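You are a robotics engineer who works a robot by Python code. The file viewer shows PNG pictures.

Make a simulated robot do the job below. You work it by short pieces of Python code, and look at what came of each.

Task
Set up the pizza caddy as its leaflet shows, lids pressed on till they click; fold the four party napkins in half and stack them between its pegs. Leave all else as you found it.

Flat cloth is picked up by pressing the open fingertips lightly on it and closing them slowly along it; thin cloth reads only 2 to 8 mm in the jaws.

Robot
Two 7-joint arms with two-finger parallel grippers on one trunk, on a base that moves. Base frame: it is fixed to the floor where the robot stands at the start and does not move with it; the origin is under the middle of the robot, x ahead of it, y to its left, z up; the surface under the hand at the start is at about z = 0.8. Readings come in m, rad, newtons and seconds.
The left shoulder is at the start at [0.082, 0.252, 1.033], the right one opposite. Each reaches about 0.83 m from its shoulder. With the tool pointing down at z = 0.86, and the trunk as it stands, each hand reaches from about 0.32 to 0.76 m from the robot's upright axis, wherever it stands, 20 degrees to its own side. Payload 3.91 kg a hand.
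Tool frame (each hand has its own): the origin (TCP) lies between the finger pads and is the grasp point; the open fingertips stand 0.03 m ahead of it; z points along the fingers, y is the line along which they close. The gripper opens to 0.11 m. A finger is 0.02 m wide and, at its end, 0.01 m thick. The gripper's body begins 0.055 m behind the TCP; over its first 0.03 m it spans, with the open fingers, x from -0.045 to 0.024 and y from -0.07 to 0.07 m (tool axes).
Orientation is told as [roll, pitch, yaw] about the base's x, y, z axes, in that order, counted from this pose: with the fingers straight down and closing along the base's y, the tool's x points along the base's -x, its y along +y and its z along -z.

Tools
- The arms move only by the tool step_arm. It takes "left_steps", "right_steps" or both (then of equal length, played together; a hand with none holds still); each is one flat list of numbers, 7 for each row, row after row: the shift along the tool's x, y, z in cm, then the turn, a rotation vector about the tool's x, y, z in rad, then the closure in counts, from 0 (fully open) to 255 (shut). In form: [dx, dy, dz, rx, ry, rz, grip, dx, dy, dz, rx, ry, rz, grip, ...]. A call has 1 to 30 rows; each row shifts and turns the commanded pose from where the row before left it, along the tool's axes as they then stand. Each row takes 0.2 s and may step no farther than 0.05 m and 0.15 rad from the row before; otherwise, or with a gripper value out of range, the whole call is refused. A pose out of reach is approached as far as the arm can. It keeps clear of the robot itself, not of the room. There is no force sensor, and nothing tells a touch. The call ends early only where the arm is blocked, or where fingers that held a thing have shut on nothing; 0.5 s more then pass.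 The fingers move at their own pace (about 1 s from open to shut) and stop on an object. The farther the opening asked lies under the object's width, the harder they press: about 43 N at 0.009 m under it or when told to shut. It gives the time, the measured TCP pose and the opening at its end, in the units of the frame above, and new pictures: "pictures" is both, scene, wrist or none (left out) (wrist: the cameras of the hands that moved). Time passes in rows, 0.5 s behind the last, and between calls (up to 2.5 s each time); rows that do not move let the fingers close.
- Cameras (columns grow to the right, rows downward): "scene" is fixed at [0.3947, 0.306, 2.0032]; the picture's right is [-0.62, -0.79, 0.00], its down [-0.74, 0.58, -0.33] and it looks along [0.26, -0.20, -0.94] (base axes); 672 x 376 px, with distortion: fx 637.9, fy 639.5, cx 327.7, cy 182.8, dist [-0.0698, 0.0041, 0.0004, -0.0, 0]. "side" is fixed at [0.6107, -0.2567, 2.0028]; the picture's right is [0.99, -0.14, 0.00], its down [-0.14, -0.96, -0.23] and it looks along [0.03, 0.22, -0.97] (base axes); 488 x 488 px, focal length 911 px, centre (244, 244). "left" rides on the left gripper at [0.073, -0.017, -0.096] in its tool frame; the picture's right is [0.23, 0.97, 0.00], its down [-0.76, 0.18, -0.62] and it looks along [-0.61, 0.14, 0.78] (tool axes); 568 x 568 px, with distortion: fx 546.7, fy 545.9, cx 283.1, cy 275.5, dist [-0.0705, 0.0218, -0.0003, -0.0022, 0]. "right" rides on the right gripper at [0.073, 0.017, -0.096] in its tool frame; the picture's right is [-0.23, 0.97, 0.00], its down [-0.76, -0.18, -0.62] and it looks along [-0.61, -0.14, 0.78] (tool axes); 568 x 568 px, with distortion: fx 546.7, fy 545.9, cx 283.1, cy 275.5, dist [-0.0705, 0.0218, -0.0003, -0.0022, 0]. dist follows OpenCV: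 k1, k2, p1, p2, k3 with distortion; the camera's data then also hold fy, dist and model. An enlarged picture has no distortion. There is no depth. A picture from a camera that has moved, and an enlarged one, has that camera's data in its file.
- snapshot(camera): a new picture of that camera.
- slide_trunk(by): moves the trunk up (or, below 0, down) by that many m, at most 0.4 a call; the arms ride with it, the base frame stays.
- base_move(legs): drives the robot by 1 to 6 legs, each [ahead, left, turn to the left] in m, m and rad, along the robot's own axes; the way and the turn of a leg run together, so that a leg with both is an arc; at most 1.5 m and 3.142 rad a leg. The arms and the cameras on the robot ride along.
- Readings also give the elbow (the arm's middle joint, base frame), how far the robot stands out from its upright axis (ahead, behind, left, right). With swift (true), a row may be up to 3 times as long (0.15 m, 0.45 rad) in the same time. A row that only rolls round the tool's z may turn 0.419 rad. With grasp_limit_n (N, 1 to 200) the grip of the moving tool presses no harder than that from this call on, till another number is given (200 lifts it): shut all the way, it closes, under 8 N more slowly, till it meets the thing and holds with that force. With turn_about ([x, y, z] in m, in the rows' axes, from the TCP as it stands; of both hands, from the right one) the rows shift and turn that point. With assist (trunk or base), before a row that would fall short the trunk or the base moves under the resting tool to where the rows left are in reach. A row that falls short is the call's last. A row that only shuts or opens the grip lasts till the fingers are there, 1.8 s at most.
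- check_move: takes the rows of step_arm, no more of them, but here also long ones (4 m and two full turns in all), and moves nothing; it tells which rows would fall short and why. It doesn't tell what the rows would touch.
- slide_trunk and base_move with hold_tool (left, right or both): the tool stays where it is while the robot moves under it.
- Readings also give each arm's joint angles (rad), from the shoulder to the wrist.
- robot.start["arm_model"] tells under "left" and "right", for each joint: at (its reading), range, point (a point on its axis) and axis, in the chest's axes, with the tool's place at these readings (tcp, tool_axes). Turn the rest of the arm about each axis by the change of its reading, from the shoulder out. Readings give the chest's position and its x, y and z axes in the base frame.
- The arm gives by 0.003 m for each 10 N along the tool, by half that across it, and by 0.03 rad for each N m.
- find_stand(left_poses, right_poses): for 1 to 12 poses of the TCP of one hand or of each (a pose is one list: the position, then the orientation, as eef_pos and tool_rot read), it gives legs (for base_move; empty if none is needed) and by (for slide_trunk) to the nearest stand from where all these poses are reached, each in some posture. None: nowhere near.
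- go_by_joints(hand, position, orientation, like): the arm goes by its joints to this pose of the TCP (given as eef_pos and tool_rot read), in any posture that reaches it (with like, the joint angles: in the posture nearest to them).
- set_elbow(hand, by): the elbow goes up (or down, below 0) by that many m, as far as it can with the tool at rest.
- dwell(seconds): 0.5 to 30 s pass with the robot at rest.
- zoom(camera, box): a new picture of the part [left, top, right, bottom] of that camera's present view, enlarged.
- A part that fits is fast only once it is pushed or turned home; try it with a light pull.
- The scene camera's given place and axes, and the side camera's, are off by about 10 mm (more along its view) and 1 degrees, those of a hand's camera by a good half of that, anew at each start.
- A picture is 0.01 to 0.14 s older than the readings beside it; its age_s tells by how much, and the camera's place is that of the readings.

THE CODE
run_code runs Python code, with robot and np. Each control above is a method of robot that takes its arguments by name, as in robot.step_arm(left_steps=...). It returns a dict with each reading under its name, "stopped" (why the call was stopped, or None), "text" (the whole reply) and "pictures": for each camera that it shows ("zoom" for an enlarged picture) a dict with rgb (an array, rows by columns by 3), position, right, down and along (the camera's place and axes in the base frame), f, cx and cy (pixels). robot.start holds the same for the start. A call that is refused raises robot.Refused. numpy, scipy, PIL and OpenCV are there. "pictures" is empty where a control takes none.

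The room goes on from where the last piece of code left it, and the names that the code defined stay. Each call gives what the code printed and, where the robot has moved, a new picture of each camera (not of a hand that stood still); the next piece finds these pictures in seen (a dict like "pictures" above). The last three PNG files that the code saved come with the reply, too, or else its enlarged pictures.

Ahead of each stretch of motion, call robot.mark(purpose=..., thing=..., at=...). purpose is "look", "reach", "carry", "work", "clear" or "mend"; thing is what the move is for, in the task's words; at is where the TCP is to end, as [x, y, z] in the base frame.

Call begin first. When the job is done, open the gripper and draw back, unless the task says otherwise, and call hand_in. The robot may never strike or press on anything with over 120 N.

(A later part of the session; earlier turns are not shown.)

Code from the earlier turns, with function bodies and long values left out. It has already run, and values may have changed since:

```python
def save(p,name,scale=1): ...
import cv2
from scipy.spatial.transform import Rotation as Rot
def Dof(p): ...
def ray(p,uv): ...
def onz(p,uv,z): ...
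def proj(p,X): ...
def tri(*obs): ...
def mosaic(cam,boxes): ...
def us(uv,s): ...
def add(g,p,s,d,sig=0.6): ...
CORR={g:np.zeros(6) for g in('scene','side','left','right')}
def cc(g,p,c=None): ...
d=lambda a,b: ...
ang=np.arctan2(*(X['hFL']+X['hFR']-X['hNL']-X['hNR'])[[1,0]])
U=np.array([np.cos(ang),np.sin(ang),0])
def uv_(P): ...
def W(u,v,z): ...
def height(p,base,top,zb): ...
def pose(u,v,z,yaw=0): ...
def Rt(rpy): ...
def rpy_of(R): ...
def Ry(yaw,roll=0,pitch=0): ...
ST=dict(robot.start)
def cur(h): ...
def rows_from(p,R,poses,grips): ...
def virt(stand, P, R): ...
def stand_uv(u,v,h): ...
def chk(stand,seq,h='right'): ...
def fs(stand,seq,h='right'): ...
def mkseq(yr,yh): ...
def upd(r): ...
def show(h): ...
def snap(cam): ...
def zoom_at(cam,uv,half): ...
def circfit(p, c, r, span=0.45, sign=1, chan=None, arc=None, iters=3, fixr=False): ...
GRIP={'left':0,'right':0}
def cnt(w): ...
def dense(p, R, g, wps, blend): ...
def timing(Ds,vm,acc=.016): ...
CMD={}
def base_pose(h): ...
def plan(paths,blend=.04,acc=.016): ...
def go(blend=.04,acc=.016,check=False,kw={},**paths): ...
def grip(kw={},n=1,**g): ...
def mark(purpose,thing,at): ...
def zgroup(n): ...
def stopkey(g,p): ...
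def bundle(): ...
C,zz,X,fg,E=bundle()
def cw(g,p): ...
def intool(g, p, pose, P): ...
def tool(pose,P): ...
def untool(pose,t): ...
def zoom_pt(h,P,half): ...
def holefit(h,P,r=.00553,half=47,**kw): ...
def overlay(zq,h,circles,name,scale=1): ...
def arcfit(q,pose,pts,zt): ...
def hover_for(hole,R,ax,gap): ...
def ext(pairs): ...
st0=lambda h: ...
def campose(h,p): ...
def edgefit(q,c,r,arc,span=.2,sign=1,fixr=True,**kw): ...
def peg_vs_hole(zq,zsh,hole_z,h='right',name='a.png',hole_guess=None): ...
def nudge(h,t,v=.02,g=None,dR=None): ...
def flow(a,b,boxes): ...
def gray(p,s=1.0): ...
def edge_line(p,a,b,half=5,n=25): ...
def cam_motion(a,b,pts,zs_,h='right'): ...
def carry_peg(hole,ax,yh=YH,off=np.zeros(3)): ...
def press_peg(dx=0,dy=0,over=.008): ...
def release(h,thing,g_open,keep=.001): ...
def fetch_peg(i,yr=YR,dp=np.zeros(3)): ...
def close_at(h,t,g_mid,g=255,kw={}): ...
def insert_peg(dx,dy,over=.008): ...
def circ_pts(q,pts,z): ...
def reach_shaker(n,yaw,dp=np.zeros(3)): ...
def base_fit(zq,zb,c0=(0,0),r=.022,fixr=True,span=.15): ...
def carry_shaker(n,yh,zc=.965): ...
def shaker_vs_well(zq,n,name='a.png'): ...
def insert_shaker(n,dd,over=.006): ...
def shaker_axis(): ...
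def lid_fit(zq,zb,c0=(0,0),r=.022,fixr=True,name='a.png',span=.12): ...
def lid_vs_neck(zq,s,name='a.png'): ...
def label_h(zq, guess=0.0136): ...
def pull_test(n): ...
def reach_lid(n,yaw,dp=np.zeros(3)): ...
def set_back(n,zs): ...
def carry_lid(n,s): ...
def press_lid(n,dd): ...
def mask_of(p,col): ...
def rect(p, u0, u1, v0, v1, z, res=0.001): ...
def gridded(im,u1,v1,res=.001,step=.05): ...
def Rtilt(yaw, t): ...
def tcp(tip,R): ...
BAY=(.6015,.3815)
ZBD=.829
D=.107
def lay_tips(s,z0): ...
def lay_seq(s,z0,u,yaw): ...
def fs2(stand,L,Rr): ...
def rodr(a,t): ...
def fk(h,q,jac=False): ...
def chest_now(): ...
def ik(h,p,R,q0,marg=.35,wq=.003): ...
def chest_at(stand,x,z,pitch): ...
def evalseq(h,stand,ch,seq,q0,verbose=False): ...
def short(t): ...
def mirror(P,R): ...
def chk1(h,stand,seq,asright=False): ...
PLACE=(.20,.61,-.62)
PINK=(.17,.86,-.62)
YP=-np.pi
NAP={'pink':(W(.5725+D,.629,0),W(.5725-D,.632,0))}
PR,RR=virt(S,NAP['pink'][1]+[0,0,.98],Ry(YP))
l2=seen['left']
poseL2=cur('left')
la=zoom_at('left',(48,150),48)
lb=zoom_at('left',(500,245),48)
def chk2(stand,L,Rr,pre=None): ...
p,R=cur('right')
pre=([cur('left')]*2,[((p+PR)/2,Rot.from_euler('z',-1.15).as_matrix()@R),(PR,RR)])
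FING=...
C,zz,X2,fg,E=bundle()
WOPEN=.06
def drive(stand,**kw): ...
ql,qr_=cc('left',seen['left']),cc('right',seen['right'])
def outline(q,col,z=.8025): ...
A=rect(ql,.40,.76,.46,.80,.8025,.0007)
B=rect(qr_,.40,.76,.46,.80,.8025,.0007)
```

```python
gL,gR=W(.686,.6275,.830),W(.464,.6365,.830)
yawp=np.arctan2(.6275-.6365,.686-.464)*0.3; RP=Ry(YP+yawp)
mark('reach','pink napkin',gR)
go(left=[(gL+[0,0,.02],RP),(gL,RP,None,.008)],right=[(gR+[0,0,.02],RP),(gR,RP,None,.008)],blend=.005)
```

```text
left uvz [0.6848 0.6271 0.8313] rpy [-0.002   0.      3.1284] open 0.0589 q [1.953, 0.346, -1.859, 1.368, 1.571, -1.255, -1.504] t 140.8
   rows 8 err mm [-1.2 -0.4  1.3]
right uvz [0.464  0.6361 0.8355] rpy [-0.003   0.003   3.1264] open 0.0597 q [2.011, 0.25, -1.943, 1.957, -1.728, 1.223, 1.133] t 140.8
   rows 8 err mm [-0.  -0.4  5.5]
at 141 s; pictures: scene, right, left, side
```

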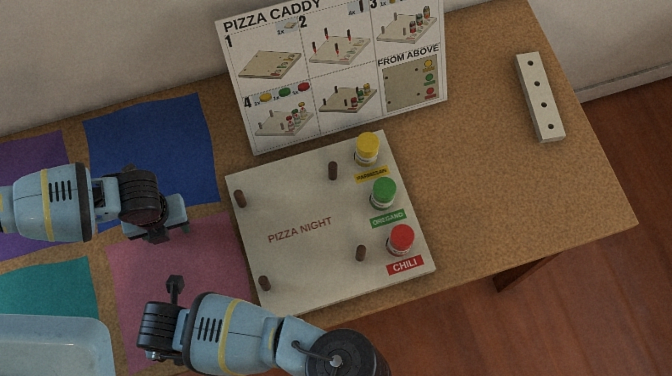

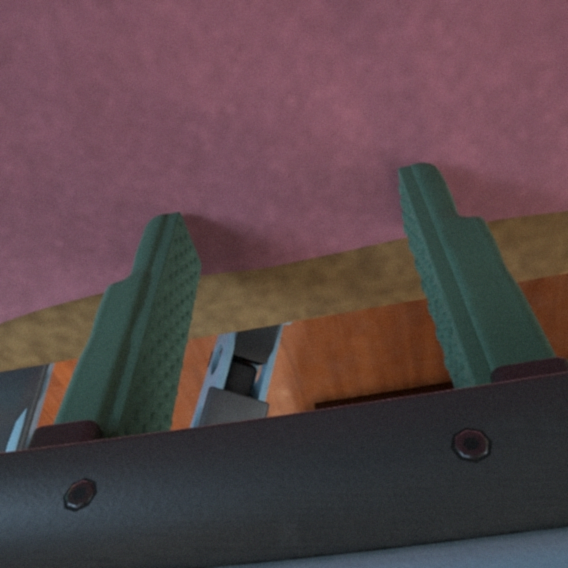

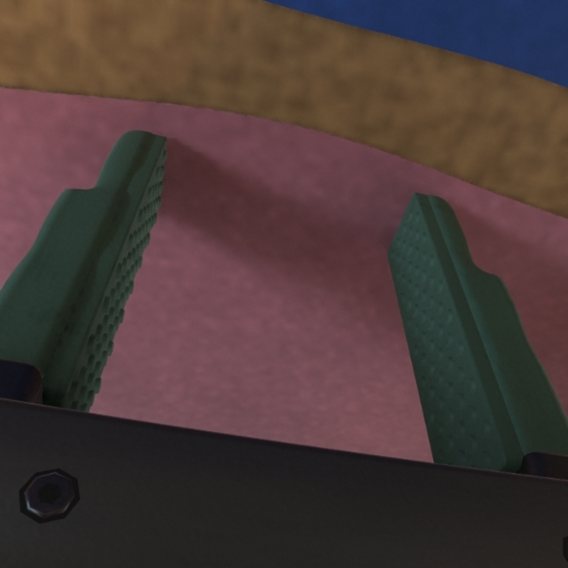

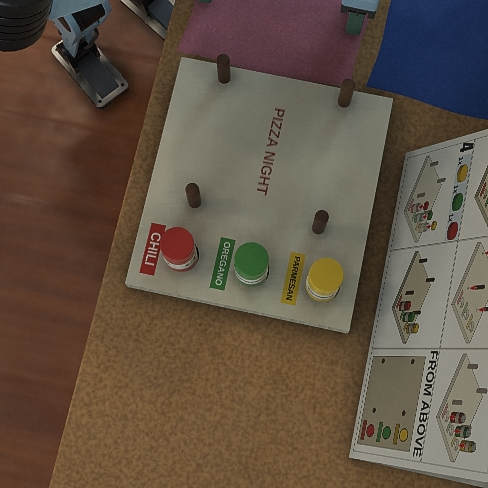

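```python
def pinch(name,over=.0016,n=10):
    rows={}
    for h in('left','right'):
        p,R=CMD[h]; dz=cur(h)[0][2]-over-p[2]; d=R.T@[0,0,dz]*100; g0=GRIP[h]
        rows[h+'_steps']=[*map(float,d),0,0,0,g0]
        for g in np.linspace(g0,255,n+1)[1:]: rows[h+'_steps']+=[0,0,0,0,0,0,round(g)]
        CMD[h]=(p+[0,0,dz],R); GRIP[h]=255
    mark('work',name,CMD['right'][0]); r=upd(robot.step_arm(**rows)); show('left'); show('right'); return r
r=pinch('pink napkin')
```

```text
left uvz [0.6847 0.6277 0.8309] rpy [ 0.002  -0.002   3.1284] open 0.0023 q [1.953, 0.349, -1.857, 1.374, 1.571, -1.255, -1.504] t 149.4
right uvz [0.4643 0.6374 0.8358] rpy [-0.002   0.003   3.1264] open 0.002 q [2.011, 0.246, -1.943, 1.957, -1.73, 1.227, 1.136] t 149.4
at 149 s; pictures: scene, right, left, side
```

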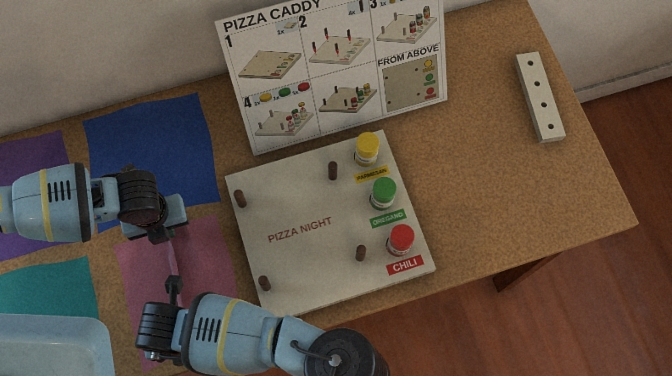

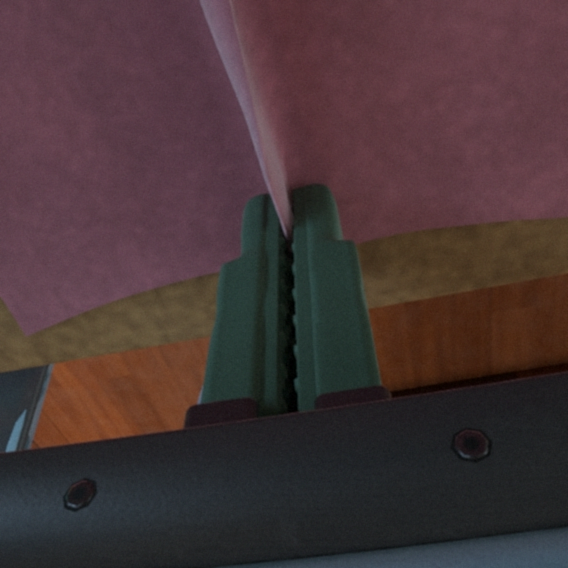

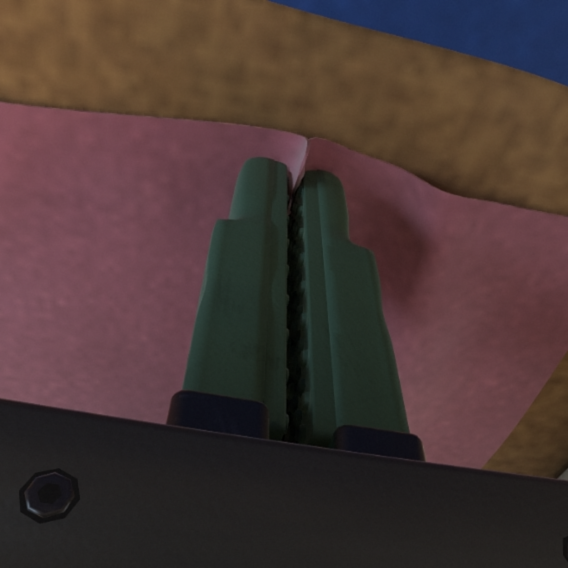

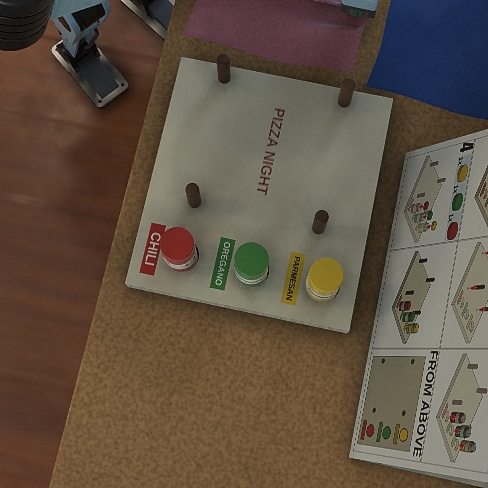

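```python
zq=robot.zoom(camera='scene',box=[90,195,270,376])['pictures']['zoom']
A=rect(cc('scene',zq),.40,.76,.46,.80,.8025,.0007); B=rect(cc('right',seen['right']),.40,.76,.46,.80,.8025,.0007)
save(np.hstack([gridded(A,.76,.80,.0007),gridded(B,.76,.80,.0007)]),'a.png')
save(np.hstack([zoom_at('left',(320,170),90)['rgb'],zoom_at('right',(260,140),130)['rgb']]),'b.png')
```

```text
at 149 s; pictures: a.png, b.png
```

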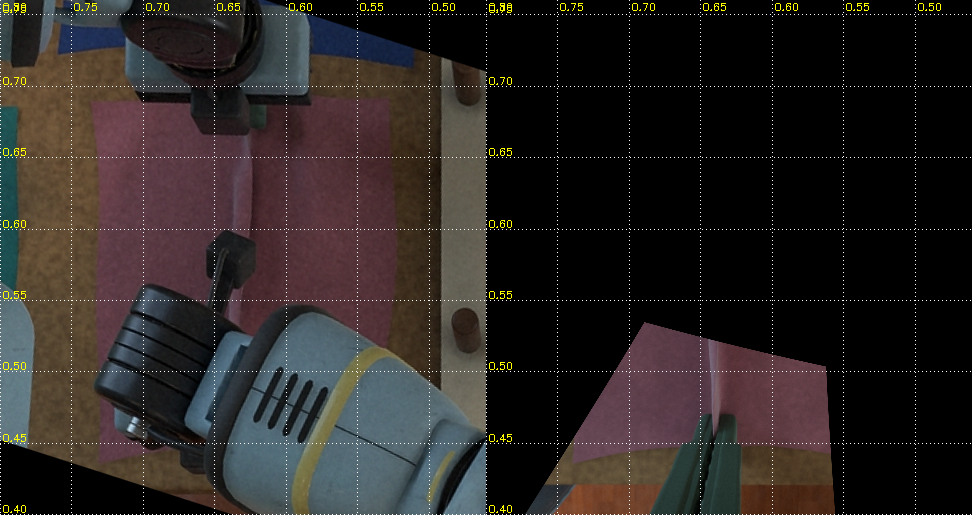

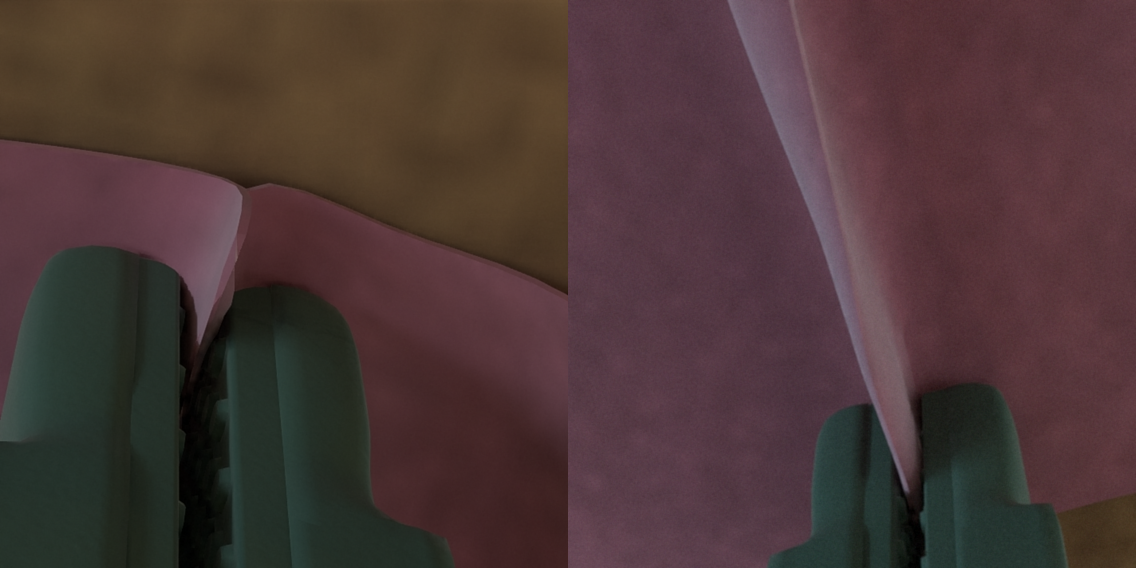

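```python
def lift(name,z=1.04,slack=.001):
    pl_,pr_=cur('left')[0],cur('right')[0]; e=(pl_-pr_)*[1,1,0]; e/=np.linalg.norm(e); paths={}
    for h,sg in(('left',-1),('right',1)):
        p,R=CMD[h]; dz=cur(h)[0][2]-.8335; q=p+sg*slack*e
        paths[h]=[(np.r_[q[:2],.86+dz],R,None,.015),(np.r_[q[:2],z+dz],R,None,.032)]
    mark('work',name,paths['right'][-1][0]); return go(blend=.005,acc=.01,**paths)
r=lift('pink napkin')
zq=robot.zoom(camera='scene',box=[40,150,300,376])['pictures']['zoom']; save(zq,'a.png',1.3)
```

```text
left uvz [0.6847 0.6273 1.0375] rpy [-0.002   0.      3.1284] open 0.0023 q [2.269, 0.386, -1.703, 1.422, 1.803, -1.569, -1.515] t 151.9
   rows 10 err mm [-0.3 -0.3  0.1]
right uvz [0.4642 0.6358 1.0422] rpy [-0.004   0.002   3.1314] open 0.002 q [2.339, 0.314, -1.621, 1.993, -1.274, 1.491, 1.051] t 151.9
   rows 10 err mm [-0.8 -0.6 -0.1]
at 152 s; pictures: scene, right, left, side, a.png
```

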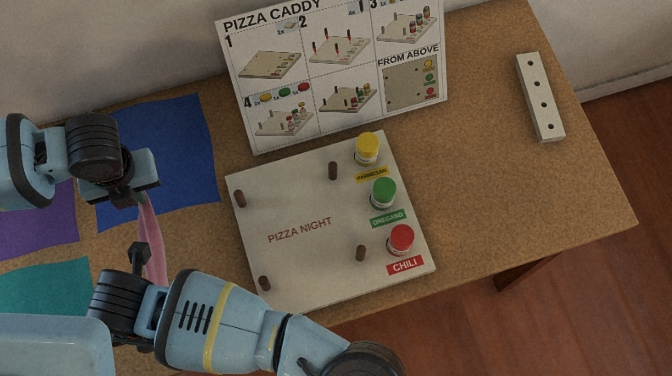

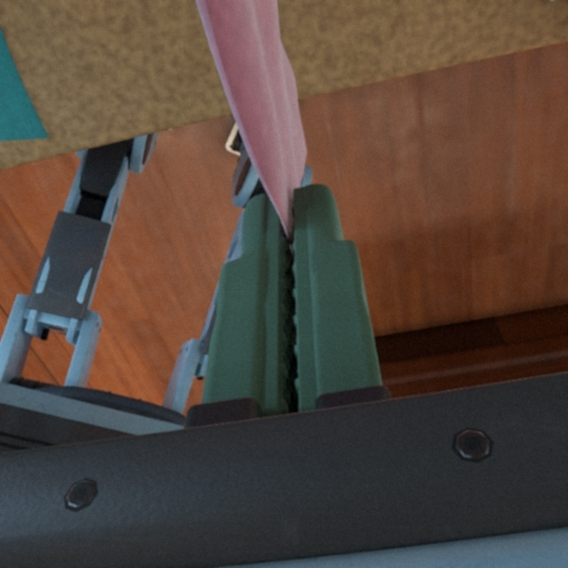

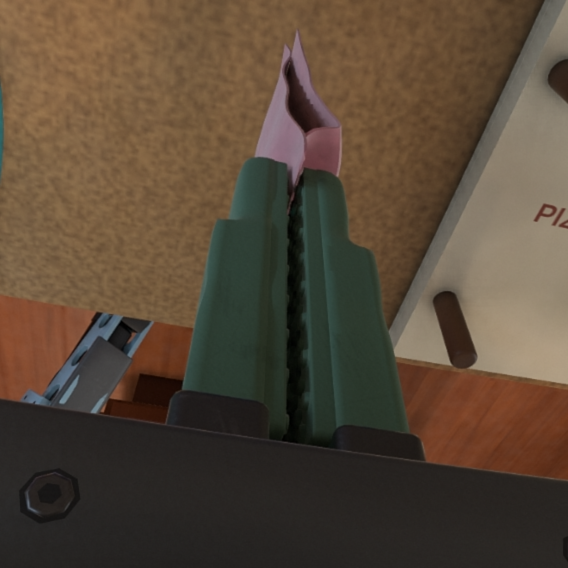

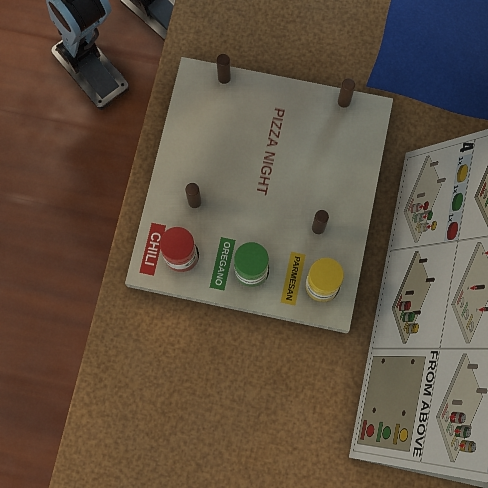

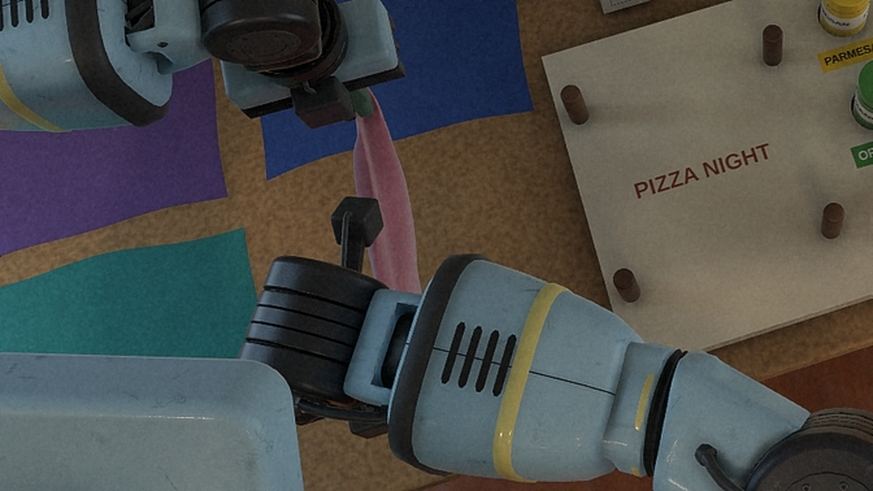

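```python
PLACE=(.20,.60,-.62)
mark('carry','pink napkin',cur('right')[0]+W(.027,-.266,0)); r=drive(PLACE)
ql,qr_=cc('left',seen['left']),cc('right',seen['right'])
def pegs_overlay(q):
    im=np.ascontiguousarray(q['rgb'].copy())
    for n in('hNL','hNR','hFL','hFR'):
        for dz,col in((0,(0,255,0)),(.059,(255,255,0))):
            if (X[n]+[0,0,dz]-q['position'])@q['along']>.03: cv2.circle(im,tuple(int(v) for v in proj(q,X[n]+[0,0,dz])[0].round()),3,col,-1)
    for n in('bNL','bNR','bFL','bFR'):
        if (X[n]-q['position'])@q['along']>.05: cv2.circle(im,tuple(int(v) for v in proj(q,X[n])[0].round()),3,(255,0,0),-1)
    return im
save(np.hstack([pegs_overlay(ql),pegs_overlay(qr_)]),'a.png')
```

```text
stand [0.196  0.6002] -0.62
left uvz [0.7102 0.3596 1.0367] rpy [-0.002   0.      3.1264] open 0.0023 q [2.267, 0.384, -1.703, 1.422, 1.801, -1.569, -1.515] t 154.7
right uvz [0.4902 0.3691 1.0421] rpy [-0.001   0.002   3.1304] open 0.002 q [2.339, 0.314, -1.621, 1.991, -1.274, 1.491, 1.051] t 154.7
at 155 s; pictures: scene, right, left, side, a.png
```

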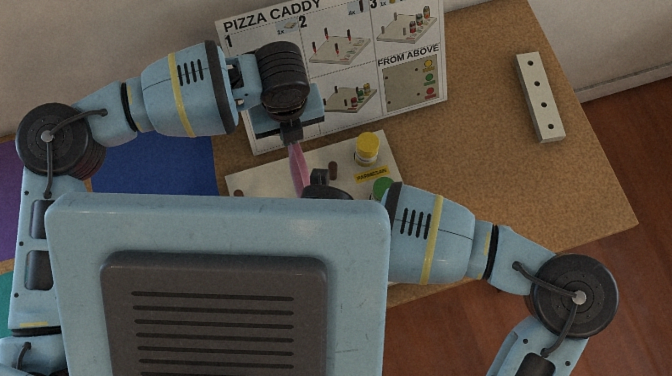

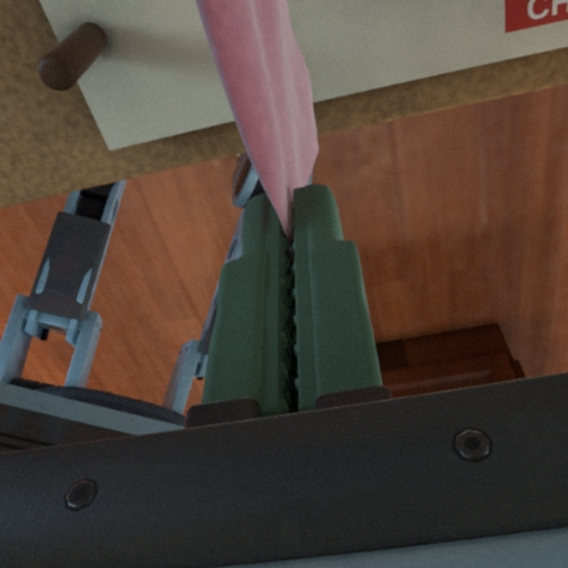

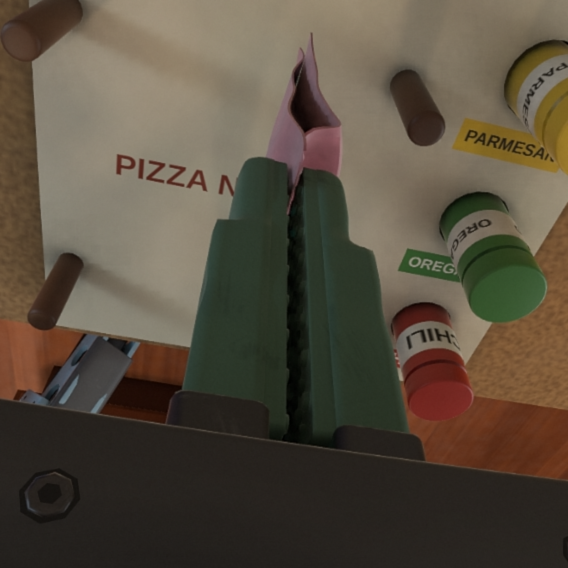

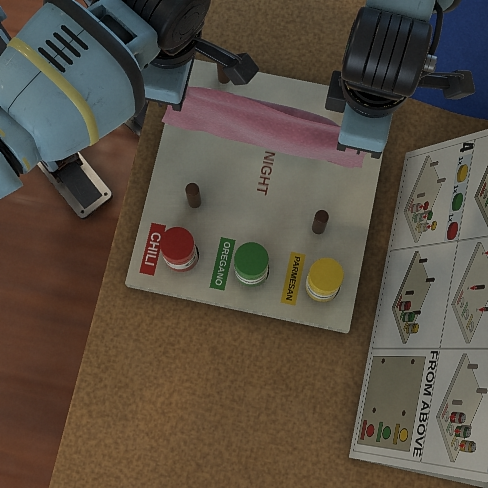

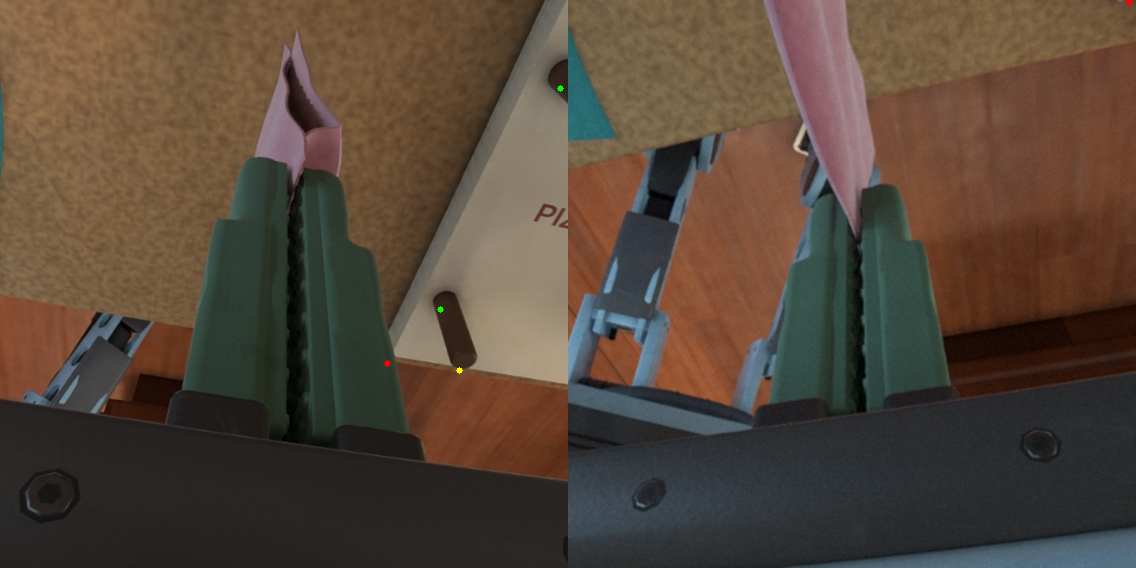

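```python
HOFF={'left':np.array([.006,-.001,-.002]),'right':np.array([0,.005,.003])}
BAY=(.6007,.380)
def lay_paths(s,h0,sep,shift=.006,tmax=.5,hend=.013,first=True):
    way=[(-.058,.137,.16,.035),(-.056,.104,.36,.018),(-.001,.062,.76,.018),(.039,hend,1,.014)]
    paths={}
    for h,sg in(('left',1),('right',-1)):
        paths[h]=[]
        for dv,hh,t,vm in way:
            R=Rtilt(YP,s*t*tmax); o=HOFF[h]
            paths[h].append((tcp(W(BAY[0]+.003+sg*sep/2,BAY[1]+s*(dv+shift)+o[1],.8287+h0+hh+o[2]),R),R,None,vm))
    return paths
sep=np.linalg.norm((cur('left')[0]-cur('right')[0])[:2]); print(sep)
paths=lay_paths(1,0,sep)
c=go(check=True,blend=.015,acc=.008,**paths); print(c)
if 'every' in c[1]:
    mark('carry','pink napkin',paths['right'][-1][0]); r=go(blend=.015,acc=.008,**paths)
```

```text
0.2202010445025182
(15, 'every row is in reach')
left uvz [0.7134 0.4382 0.8663] rpy [0.499  0.     3.1424] open 0.0023 q [1.92, 0.878, -1.792, 1.923, 1.318, -0.819, -1.403] t 159.7
   rows 15 err mm [-0.4 -0.1  0.3]
right uvz [0.4934 0.4447 0.8714] rpy [0.496  0.004  3.1404] open 0.002 q [2.135, -0.253, -1.974, 1.806, -1.637, 1.618, 1.433] t 159.7
   rows 15 err mm [-0.2  0.3  0.4]
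at 160 s; pictures: scene, right, left, side
```

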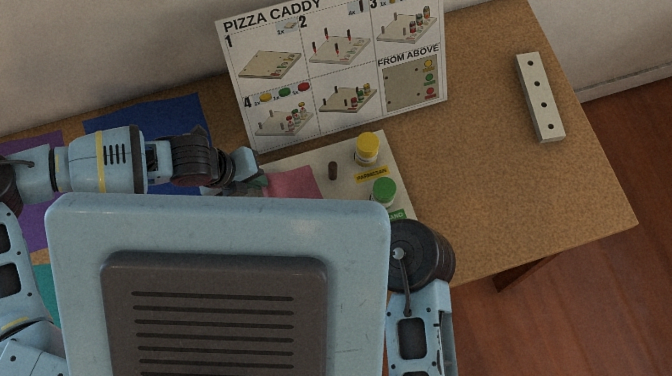

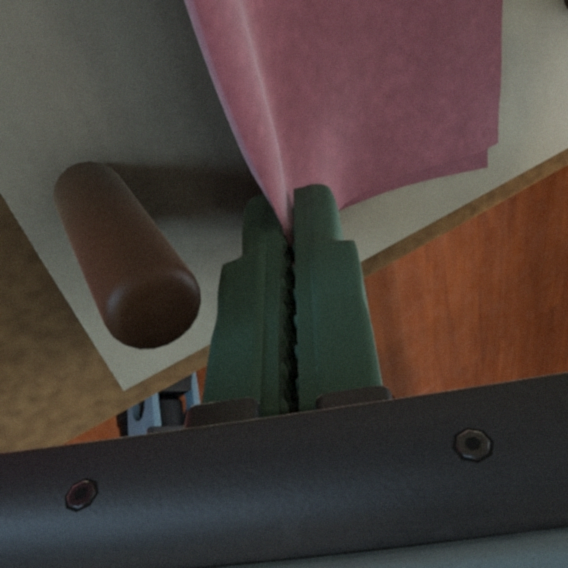

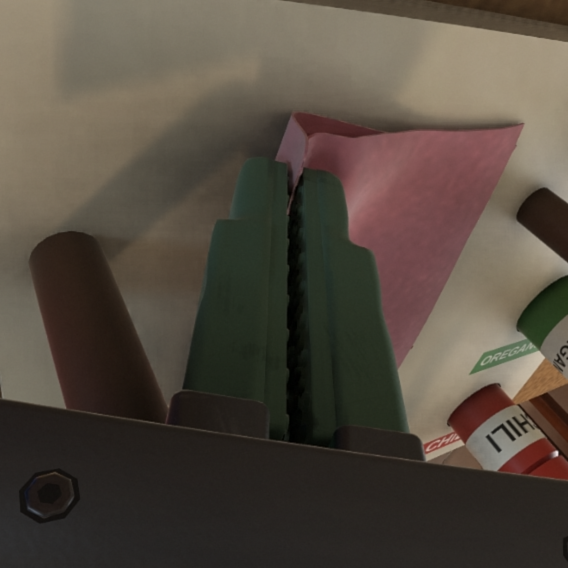

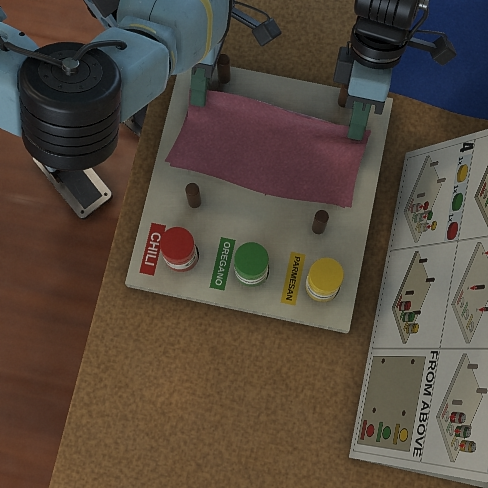

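```python
def let_go(name,zup=.975,w=.024):
    g=round(cnt(w)); rows={}; paths={}
    for h,sg in(('left',1),('right',-1)):
        p,R=CMD[h]; d=sg*.003*U+[0,0,.002]; rows[h+'_steps']=[*map(float,R.T@d*100),0,0,0,g, *map(float,R.T@d*50),0,0,0,g]; CMD[h]=(p+1.5*d,R); GRIP[h]=g
    mark('clear',name,np.r_[CMD['right'][0][:2],zup]); upd(robot.step_arm(**rows))
    for h,sg in(('left',1),('right',-1)):
        p,R=CMD[h]; a=p-R[:,2]*.035+sg*.008*U
        paths[h]=[(a,R,None,.014),(np.r_[a[:2],zup],Ry(YP),cnt(WOPEN),.04)]
    return go(blend=.012,acc=.012,**paths)
r=let_go('pink napkin')
zq=robot.zoom(camera='side',box=[130,50,400,260])['pictures']['zoom']; save(zq,'a.png',1.7)
```

```text
left uvz [0.726  0.455  0.9756] rpy [-0.001   0.002   3.1394] open 0.0606 q [2.217, 0.679, -1.782, 1.744, 1.705, -1.461, -1.482] t 162.9
   rows 9 err mm [-0.3 -0.2  0.6]
right uvz [0.4808 0.4619 0.9755] rpy [0.002  0.003  3.1464] open 0.0586 q [2.122, 0.066, -1.593, 2.012, -1.489, 1.515, 1.316] t 162.9
   rows 9 err mm [-0.3  0.8  0.5]
at 163 s; pictures: scene, right, left, side, a.png
```

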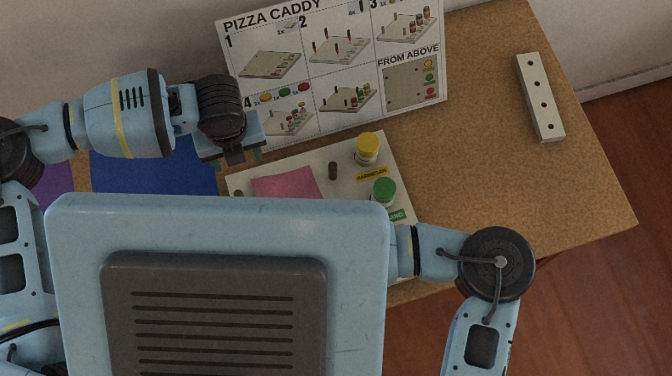

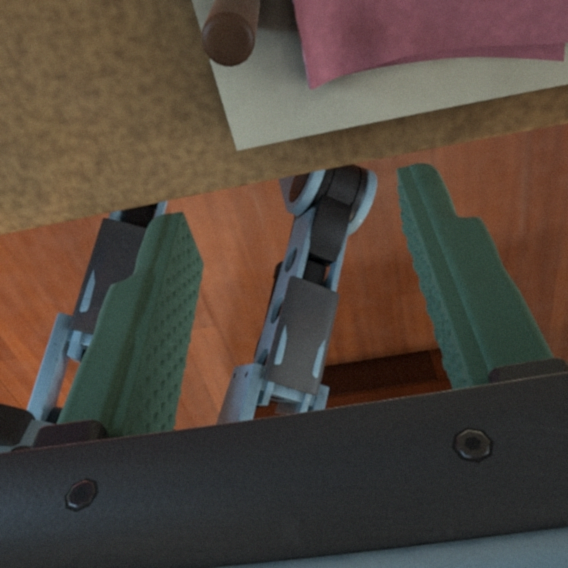

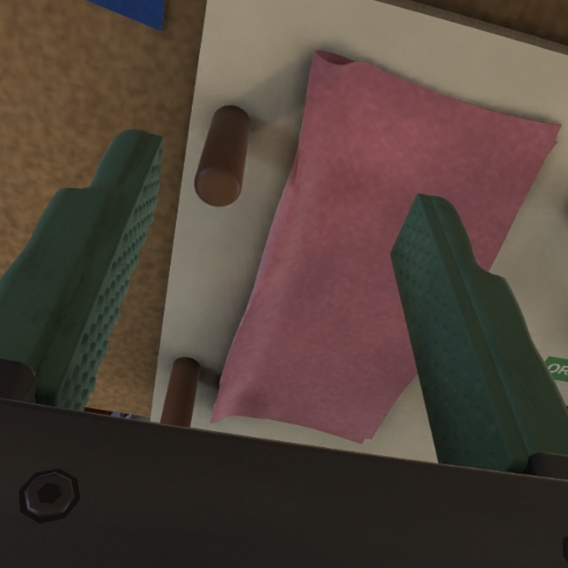

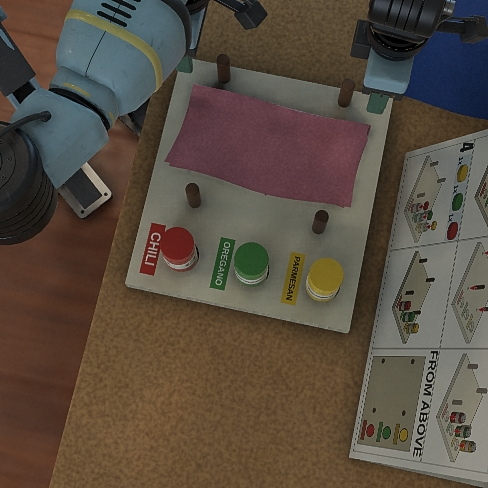

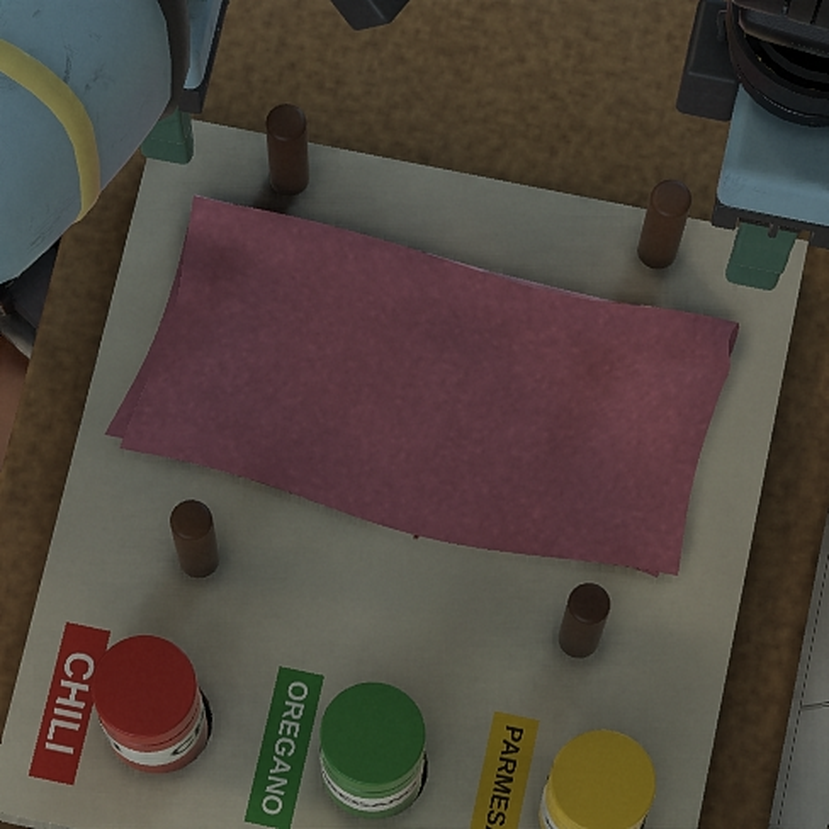

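```python
ql,qr_,qs=cc('left',seen['left']),cc('right',seen['right']),cc('side',zq)
def corr_told(q,h): q=dict(q); o=HOFF[h]; q['position']=q['position']-W(*o); return q
ql,qr_=corr_told(ql,'left'),corr_told(qr_,'right')
for n,obs in dict(fold_far=[(ql,(317,50)),(qs,us((739,323),1.7))],fold_near=[(ql,(211,421)),(qr_,(309,88)),(qs,us((194,196),1.7))],free_far=[(ql,(560,125)),(qs,us((679,574),1.7))],free_near=[(ql,(373,438)),(qs,us((120,447),1.7))],pegtop=[(ql,(218,186)),(qs,us((671,199),1.7))]).items():
    P,e=tri(*obs); print(n,uv_(P),e)
save(np.hstack([zoom_at('left',(350,90),80)['rgb'],zoom_at('right',(350,70),70)['rgb']]),'a.png')
```

```text
fold_far [0.7265 0.4436 0.832 ] [0.0005, 0.0005]
fold_near [0.4789 0.4485 0.8406] [0.0003, 0.0012, 0.001]
free_far [0.7215 0.3252 0.8284] [0.0007, 0.0007]
free_near [0.4711 0.3297 0.8302] [0.0008, 0.0008]
pegtop [0.6847 0.4722 0.8855] [0.0009, 0.0009]
at 163 s; pictures: a.png
```

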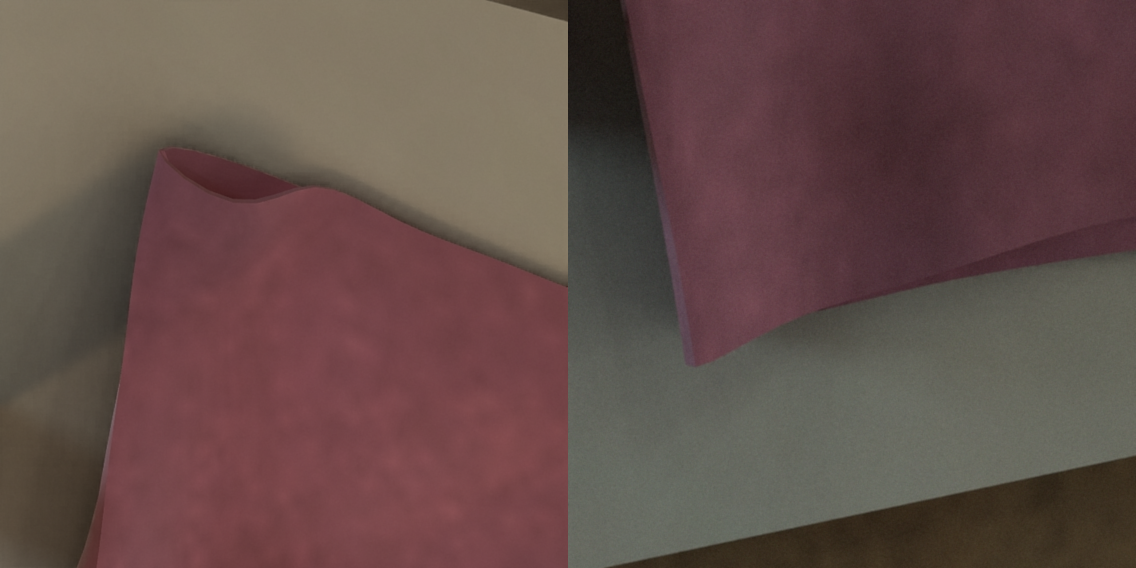

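```python
def pair_pose(c,a,sep,z):
    # centre (u,v), a = direction from right hand to left hand in the table frame; the tools' x axes point along it
    e=np.array([np.cos(a),np.sin(a)])*sep/2; R=Ry(a-np.pi)
    return (W(*(np.array(c)+e),z),R),(W(*(np.array(c)-e),z),R)
def rel_pair(stand,end_v):
    # where the pair must be, at this stand, so that the base's move to PLACE brings it over the bay
    dth=stand[2]-PLACE[2]; d=np.array([BAY[0]+.003-PLACE[0],end_v-PLACE[1]]); M=Rot.from_euler('z',dth).as_matrix()[:2,:2]
    return np.array(stand[:2])+M@d,dth
def test_pick(c,a,stand):
    c2,a2=rel_pair(stand,.39)
    seq=[pair_pose(c2*.5+np.array(c)*.5,(a+a2)/2,.23,.98),pair_pose(c,a,.22,.96),pair_pose(c,a,.22,.83),pair_pose(c,a,.22,.96),pair_pose(c2*.5+np.array(c)*.5,(a+a2)/2,.22,1.04),pair_pose(c2,a2,.22,1.045)]
    return chk2(stand_uv(*stand),[s[0] for s in seq],[s[1] for s in seq])
for st_ in[(.24,.63,0),(.27,.63,0),(.28,.70,-.15),(.30,.76,-.3)]: print('blue',st_,test_pick((.844,.627),np.pi/2-.04,st_))
for st_ in[(.10,.92,0),(.13,1.0,-.2)]: print('teal',st_,test_pick((.572,.918),np.pi/2-.06,st_))
for s in(-1,):
    pp=lay_paths(s,.005,.22,shift=-.004,tmax=.44); print(go(check=True,**pp))
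```

```text
blue (0.24, 0.63, 0) every row is in reach
blue (0.27, 0.63, 0) every row is in reach
blue (0.28, 0.7, -0.15) every row is in reach
blue (0.3, 0.76, -0.3) every row is in reach
teal (0.1, 0.92, 0) every row is in reach
teal (0.13, 1.0, -0.2) every row is in reach
(13, 'every row is in reach')
at 163 s; pictures: scene, side
```

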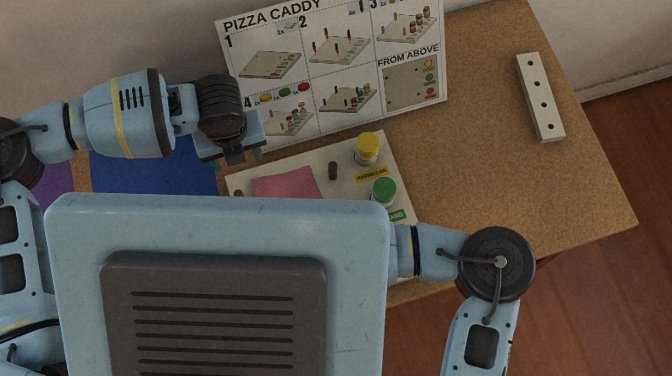

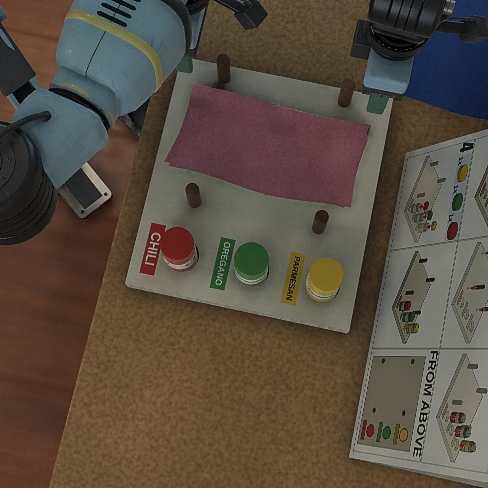

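```python
def pair_now():
    a,b=uv_(base_pose('left')[0]),uv_(base_pose('right')[0]); d=(a-b)[:2]; return (a+b)[:2]/2,np.arctan2(d[1],d[0]),np.linalg.norm(d)
def pair_way(c0,a0,s0,z0,c1,a1,s1,z1,n=6,v=.045,dz={'left':0,'right':0},g=None):
    L=[];Rr=[]
    for t in np.linspace(0,1,n+1)[1:]:
        l,r=pair_pose(np.array(c0)*(1-t)+np.array(c1)*t,a0+(a1-a0)*t,s0+(s1-s0)*t,z0+(z1-z0)*t)
        L.append((l[0]+[0,0,dz['left']],l[1],g,v)); Rr.append((r[0]+[0,0,dz['right']],r[1],g,v))
    return L,Rr
def approach(name,stand,c,a,z=.96):
    mark('reach',name,pair_pose(c,a,.216,z)[1][0]); drive(stand)
    c0,a0,s0=pair_now(); L,Rr=pair_way(c0,a0,s0,.975,c,a,.216,z)
    k=go(check=True,left=L,right=Rr); print(k)
    if 'every' in k[1]: go(left=L,right=Rr)
BLUE=(.26,.63,0.)
approach('blue napkin',BLUE,(.8445,.627),np.pi/2-.04)
def topviews(c,half=.17):
    out=[]
    for h in('left','right'):
        q=cc(h,snap(h)); A=rect(q,c[0]-half,c[0]+half,c[1]-half,c[1]+half,.8045+HOFF[h][2]-.001,.0006); out.append(gridded(A,c[0]+half,c[1]+half,.0006))
    save(np.hstack(out),'a.png')
topviews((.845,.63))
```

```text
stand [0.2573 0.6281] 0.007
left uvz [0.774  0.8228 0.9755] rpy [ 0.      0.002  -2.5166] open 0.0606 q [2.217, 0.681, -1.78, 1.744, 1.705, -1.461, -1.484] t 165.1
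right uvz [0.5716 0.684  0.9753] rpy [ 0.004   0.003  -2.5106] open 0.0586 q [2.122, 0.066, -1.595, 2.011, -1.491, 1.515, 1.316] t 165.1
(10, 'every row is in reach')
left uvz [0.8487 0.7359 0.9594] rpy [-0.004  -0.002  -1.6106] open 0.0606 q [2.159, 0.321, -1.796, 1.281, 1.752, -1.436, -0.684] t 167.6
   rows 10 err mm [-0.1  1.  -0.6]
right uvz [0.8405 0.5195 0.9599] rpy [ 0.002   0.002  -1.6106] open 0.0586 q [2.042, 0.393, -1.597, 1.363, -1.548, 1.555, -0.555] t 167.6
   rows 10 err mm [ 0.3  0.4 -0.1]
at 168 s; pictures: scene, right, left, side, a.png
```

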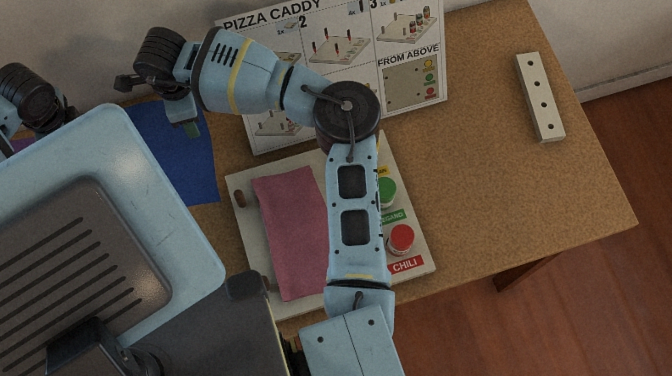

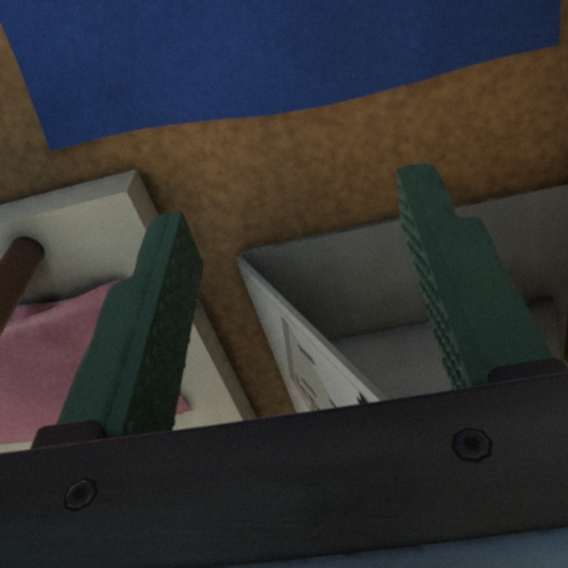

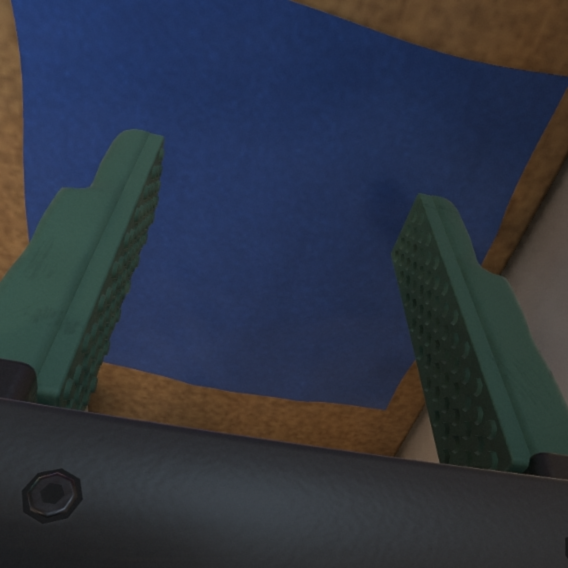

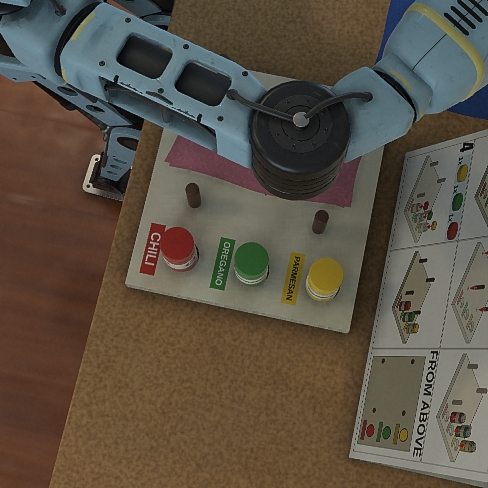

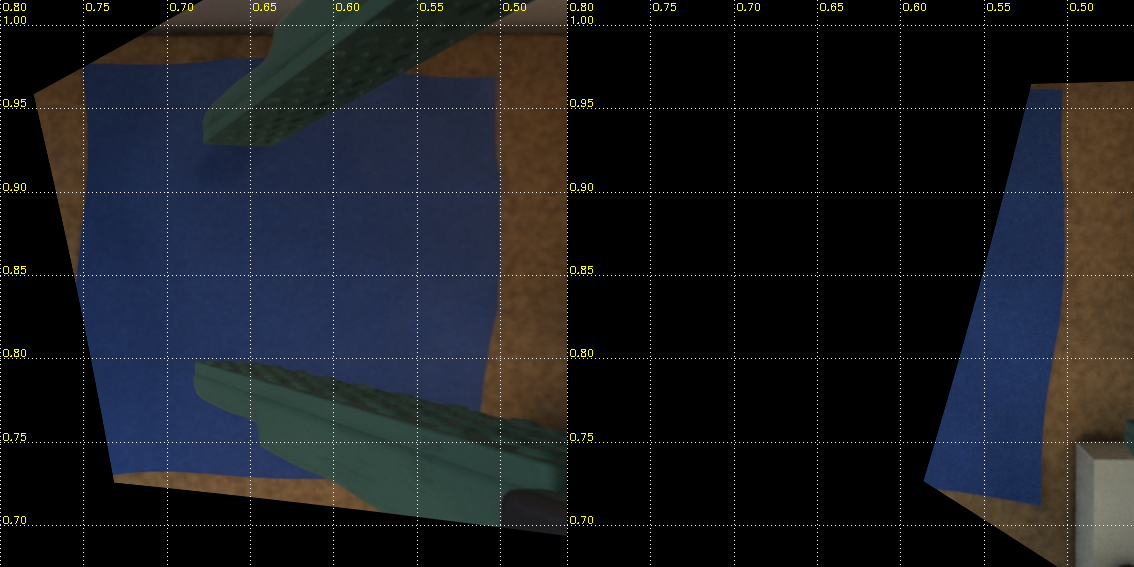

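```python
def touch(name,gl,gr,zl=.8285,zr=.8325):
    a=np.arctan2(gl[1]-gr[1],gl[0]-gr[0]); R=Ry(a-np.pi); gL,gR=W(*gl,zl),W(*gr,zr)
    mark('reach',name,gR)
    go(left=[(gL+[0,0,.018],R),(gL,R,None,.008)],right=[(gR+[0,0,.018],R),(gR,R,None,.008)],blend=.005)
    return [cur(h)[0][2]-CMD[h][0][2] for h in('left','right')]
print(touch('blue napkin',(.853,.735),(.839,.523)))
```

```text
left uvz [0.8533 0.7357 0.8309] rpy [ 0.004  -0.002  -1.6366] open 0.0577 q [1.944, 0.267, -1.866, 1.164, 1.628, -1.251, -0.744] t 169.7
   rows 7 err mm [0.3 0.7 2.4]
right uvz [0.8393 0.5238 0.8351] rpy [-0.002   0.002  -1.6366] open 0.0586 q [1.861, 0.346, -1.696, 1.272, -1.66, 1.356, -0.552] t 169.7
   rows 7 err mm [0.3 0.8 2.6]
[np.float64(0.0023999999999999577), np.float64(0.0025999999999999357)]
at 170 s; pictures: scene, right, left, side
```

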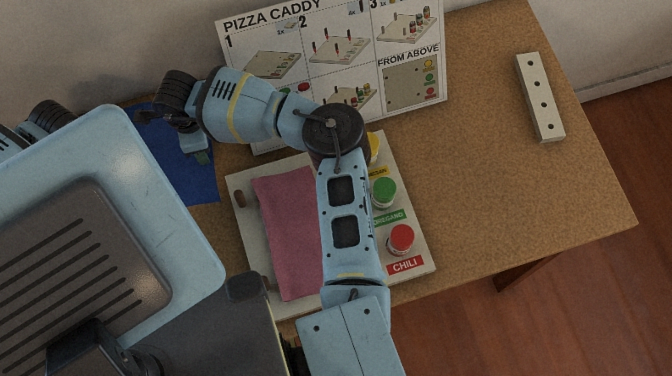

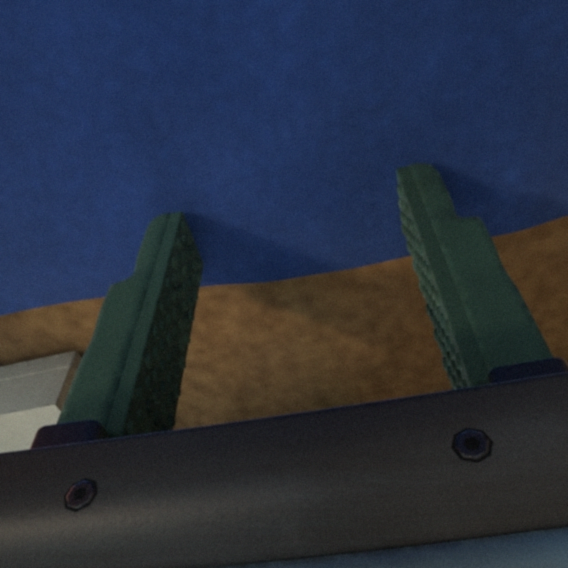

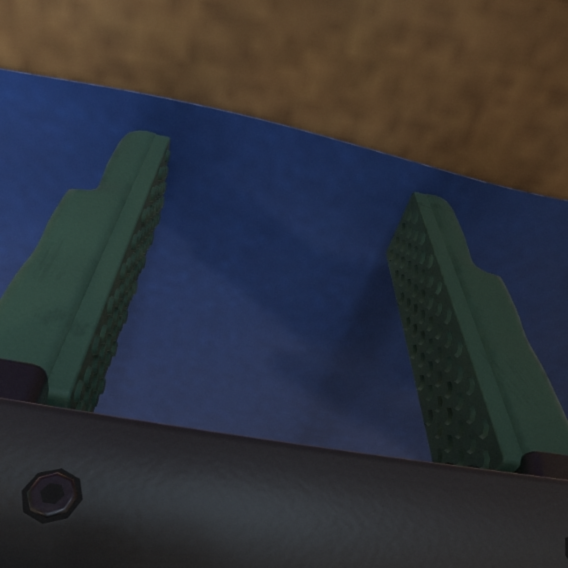

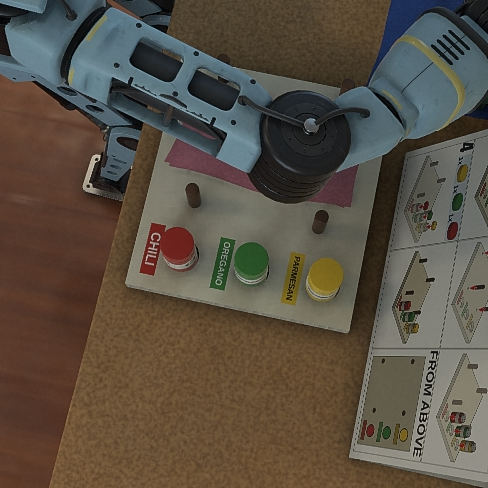

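```python
def pinch(name,over=.0016,n=14):
    rows={}
    for h in('left','right'):
        p,R=CMD[h]; dz=cur(h)[0][2]-over-p[2]; dz=dz if abs(dz)>.0004 else .0004; d=R.T@[0,0,dz]*100/n; rows[h+'_steps']=[]
        for g in np.linspace(GRIP[h],255,n+1)[1:]: rows[h+'_steps']+=[*map(float,d),0,0,0,round(g)]
        rows[h+'_steps']+=[0,0,0,0,0,0,255]
        CMD[h]=(p+[0,0,dz],R); GRIP[h]=255
    mark('work',name,CMD['right'][0]); r=upd(robot.step_arm(**rows)); show('left'); show('right'); return r
r=pinch('blue napkin')
```

```text
left uvz [0.8527 0.7358 0.831 ] rpy [ 0.      0.     -1.6346] open 0.002 q [1.944, 0.267, -1.862, 1.168, 1.627, -1.255, -0.742] t 174.3
right uvz [0.8391 0.5242 0.8352] rpy [ 0.002   0.005  -1.6366] open 0.0023 q [1.861, 0.347, -1.696, 1.279, -1.663, 1.353, -0.548] t 174.3
at 174 s; pictures: scene, right, left, side
```

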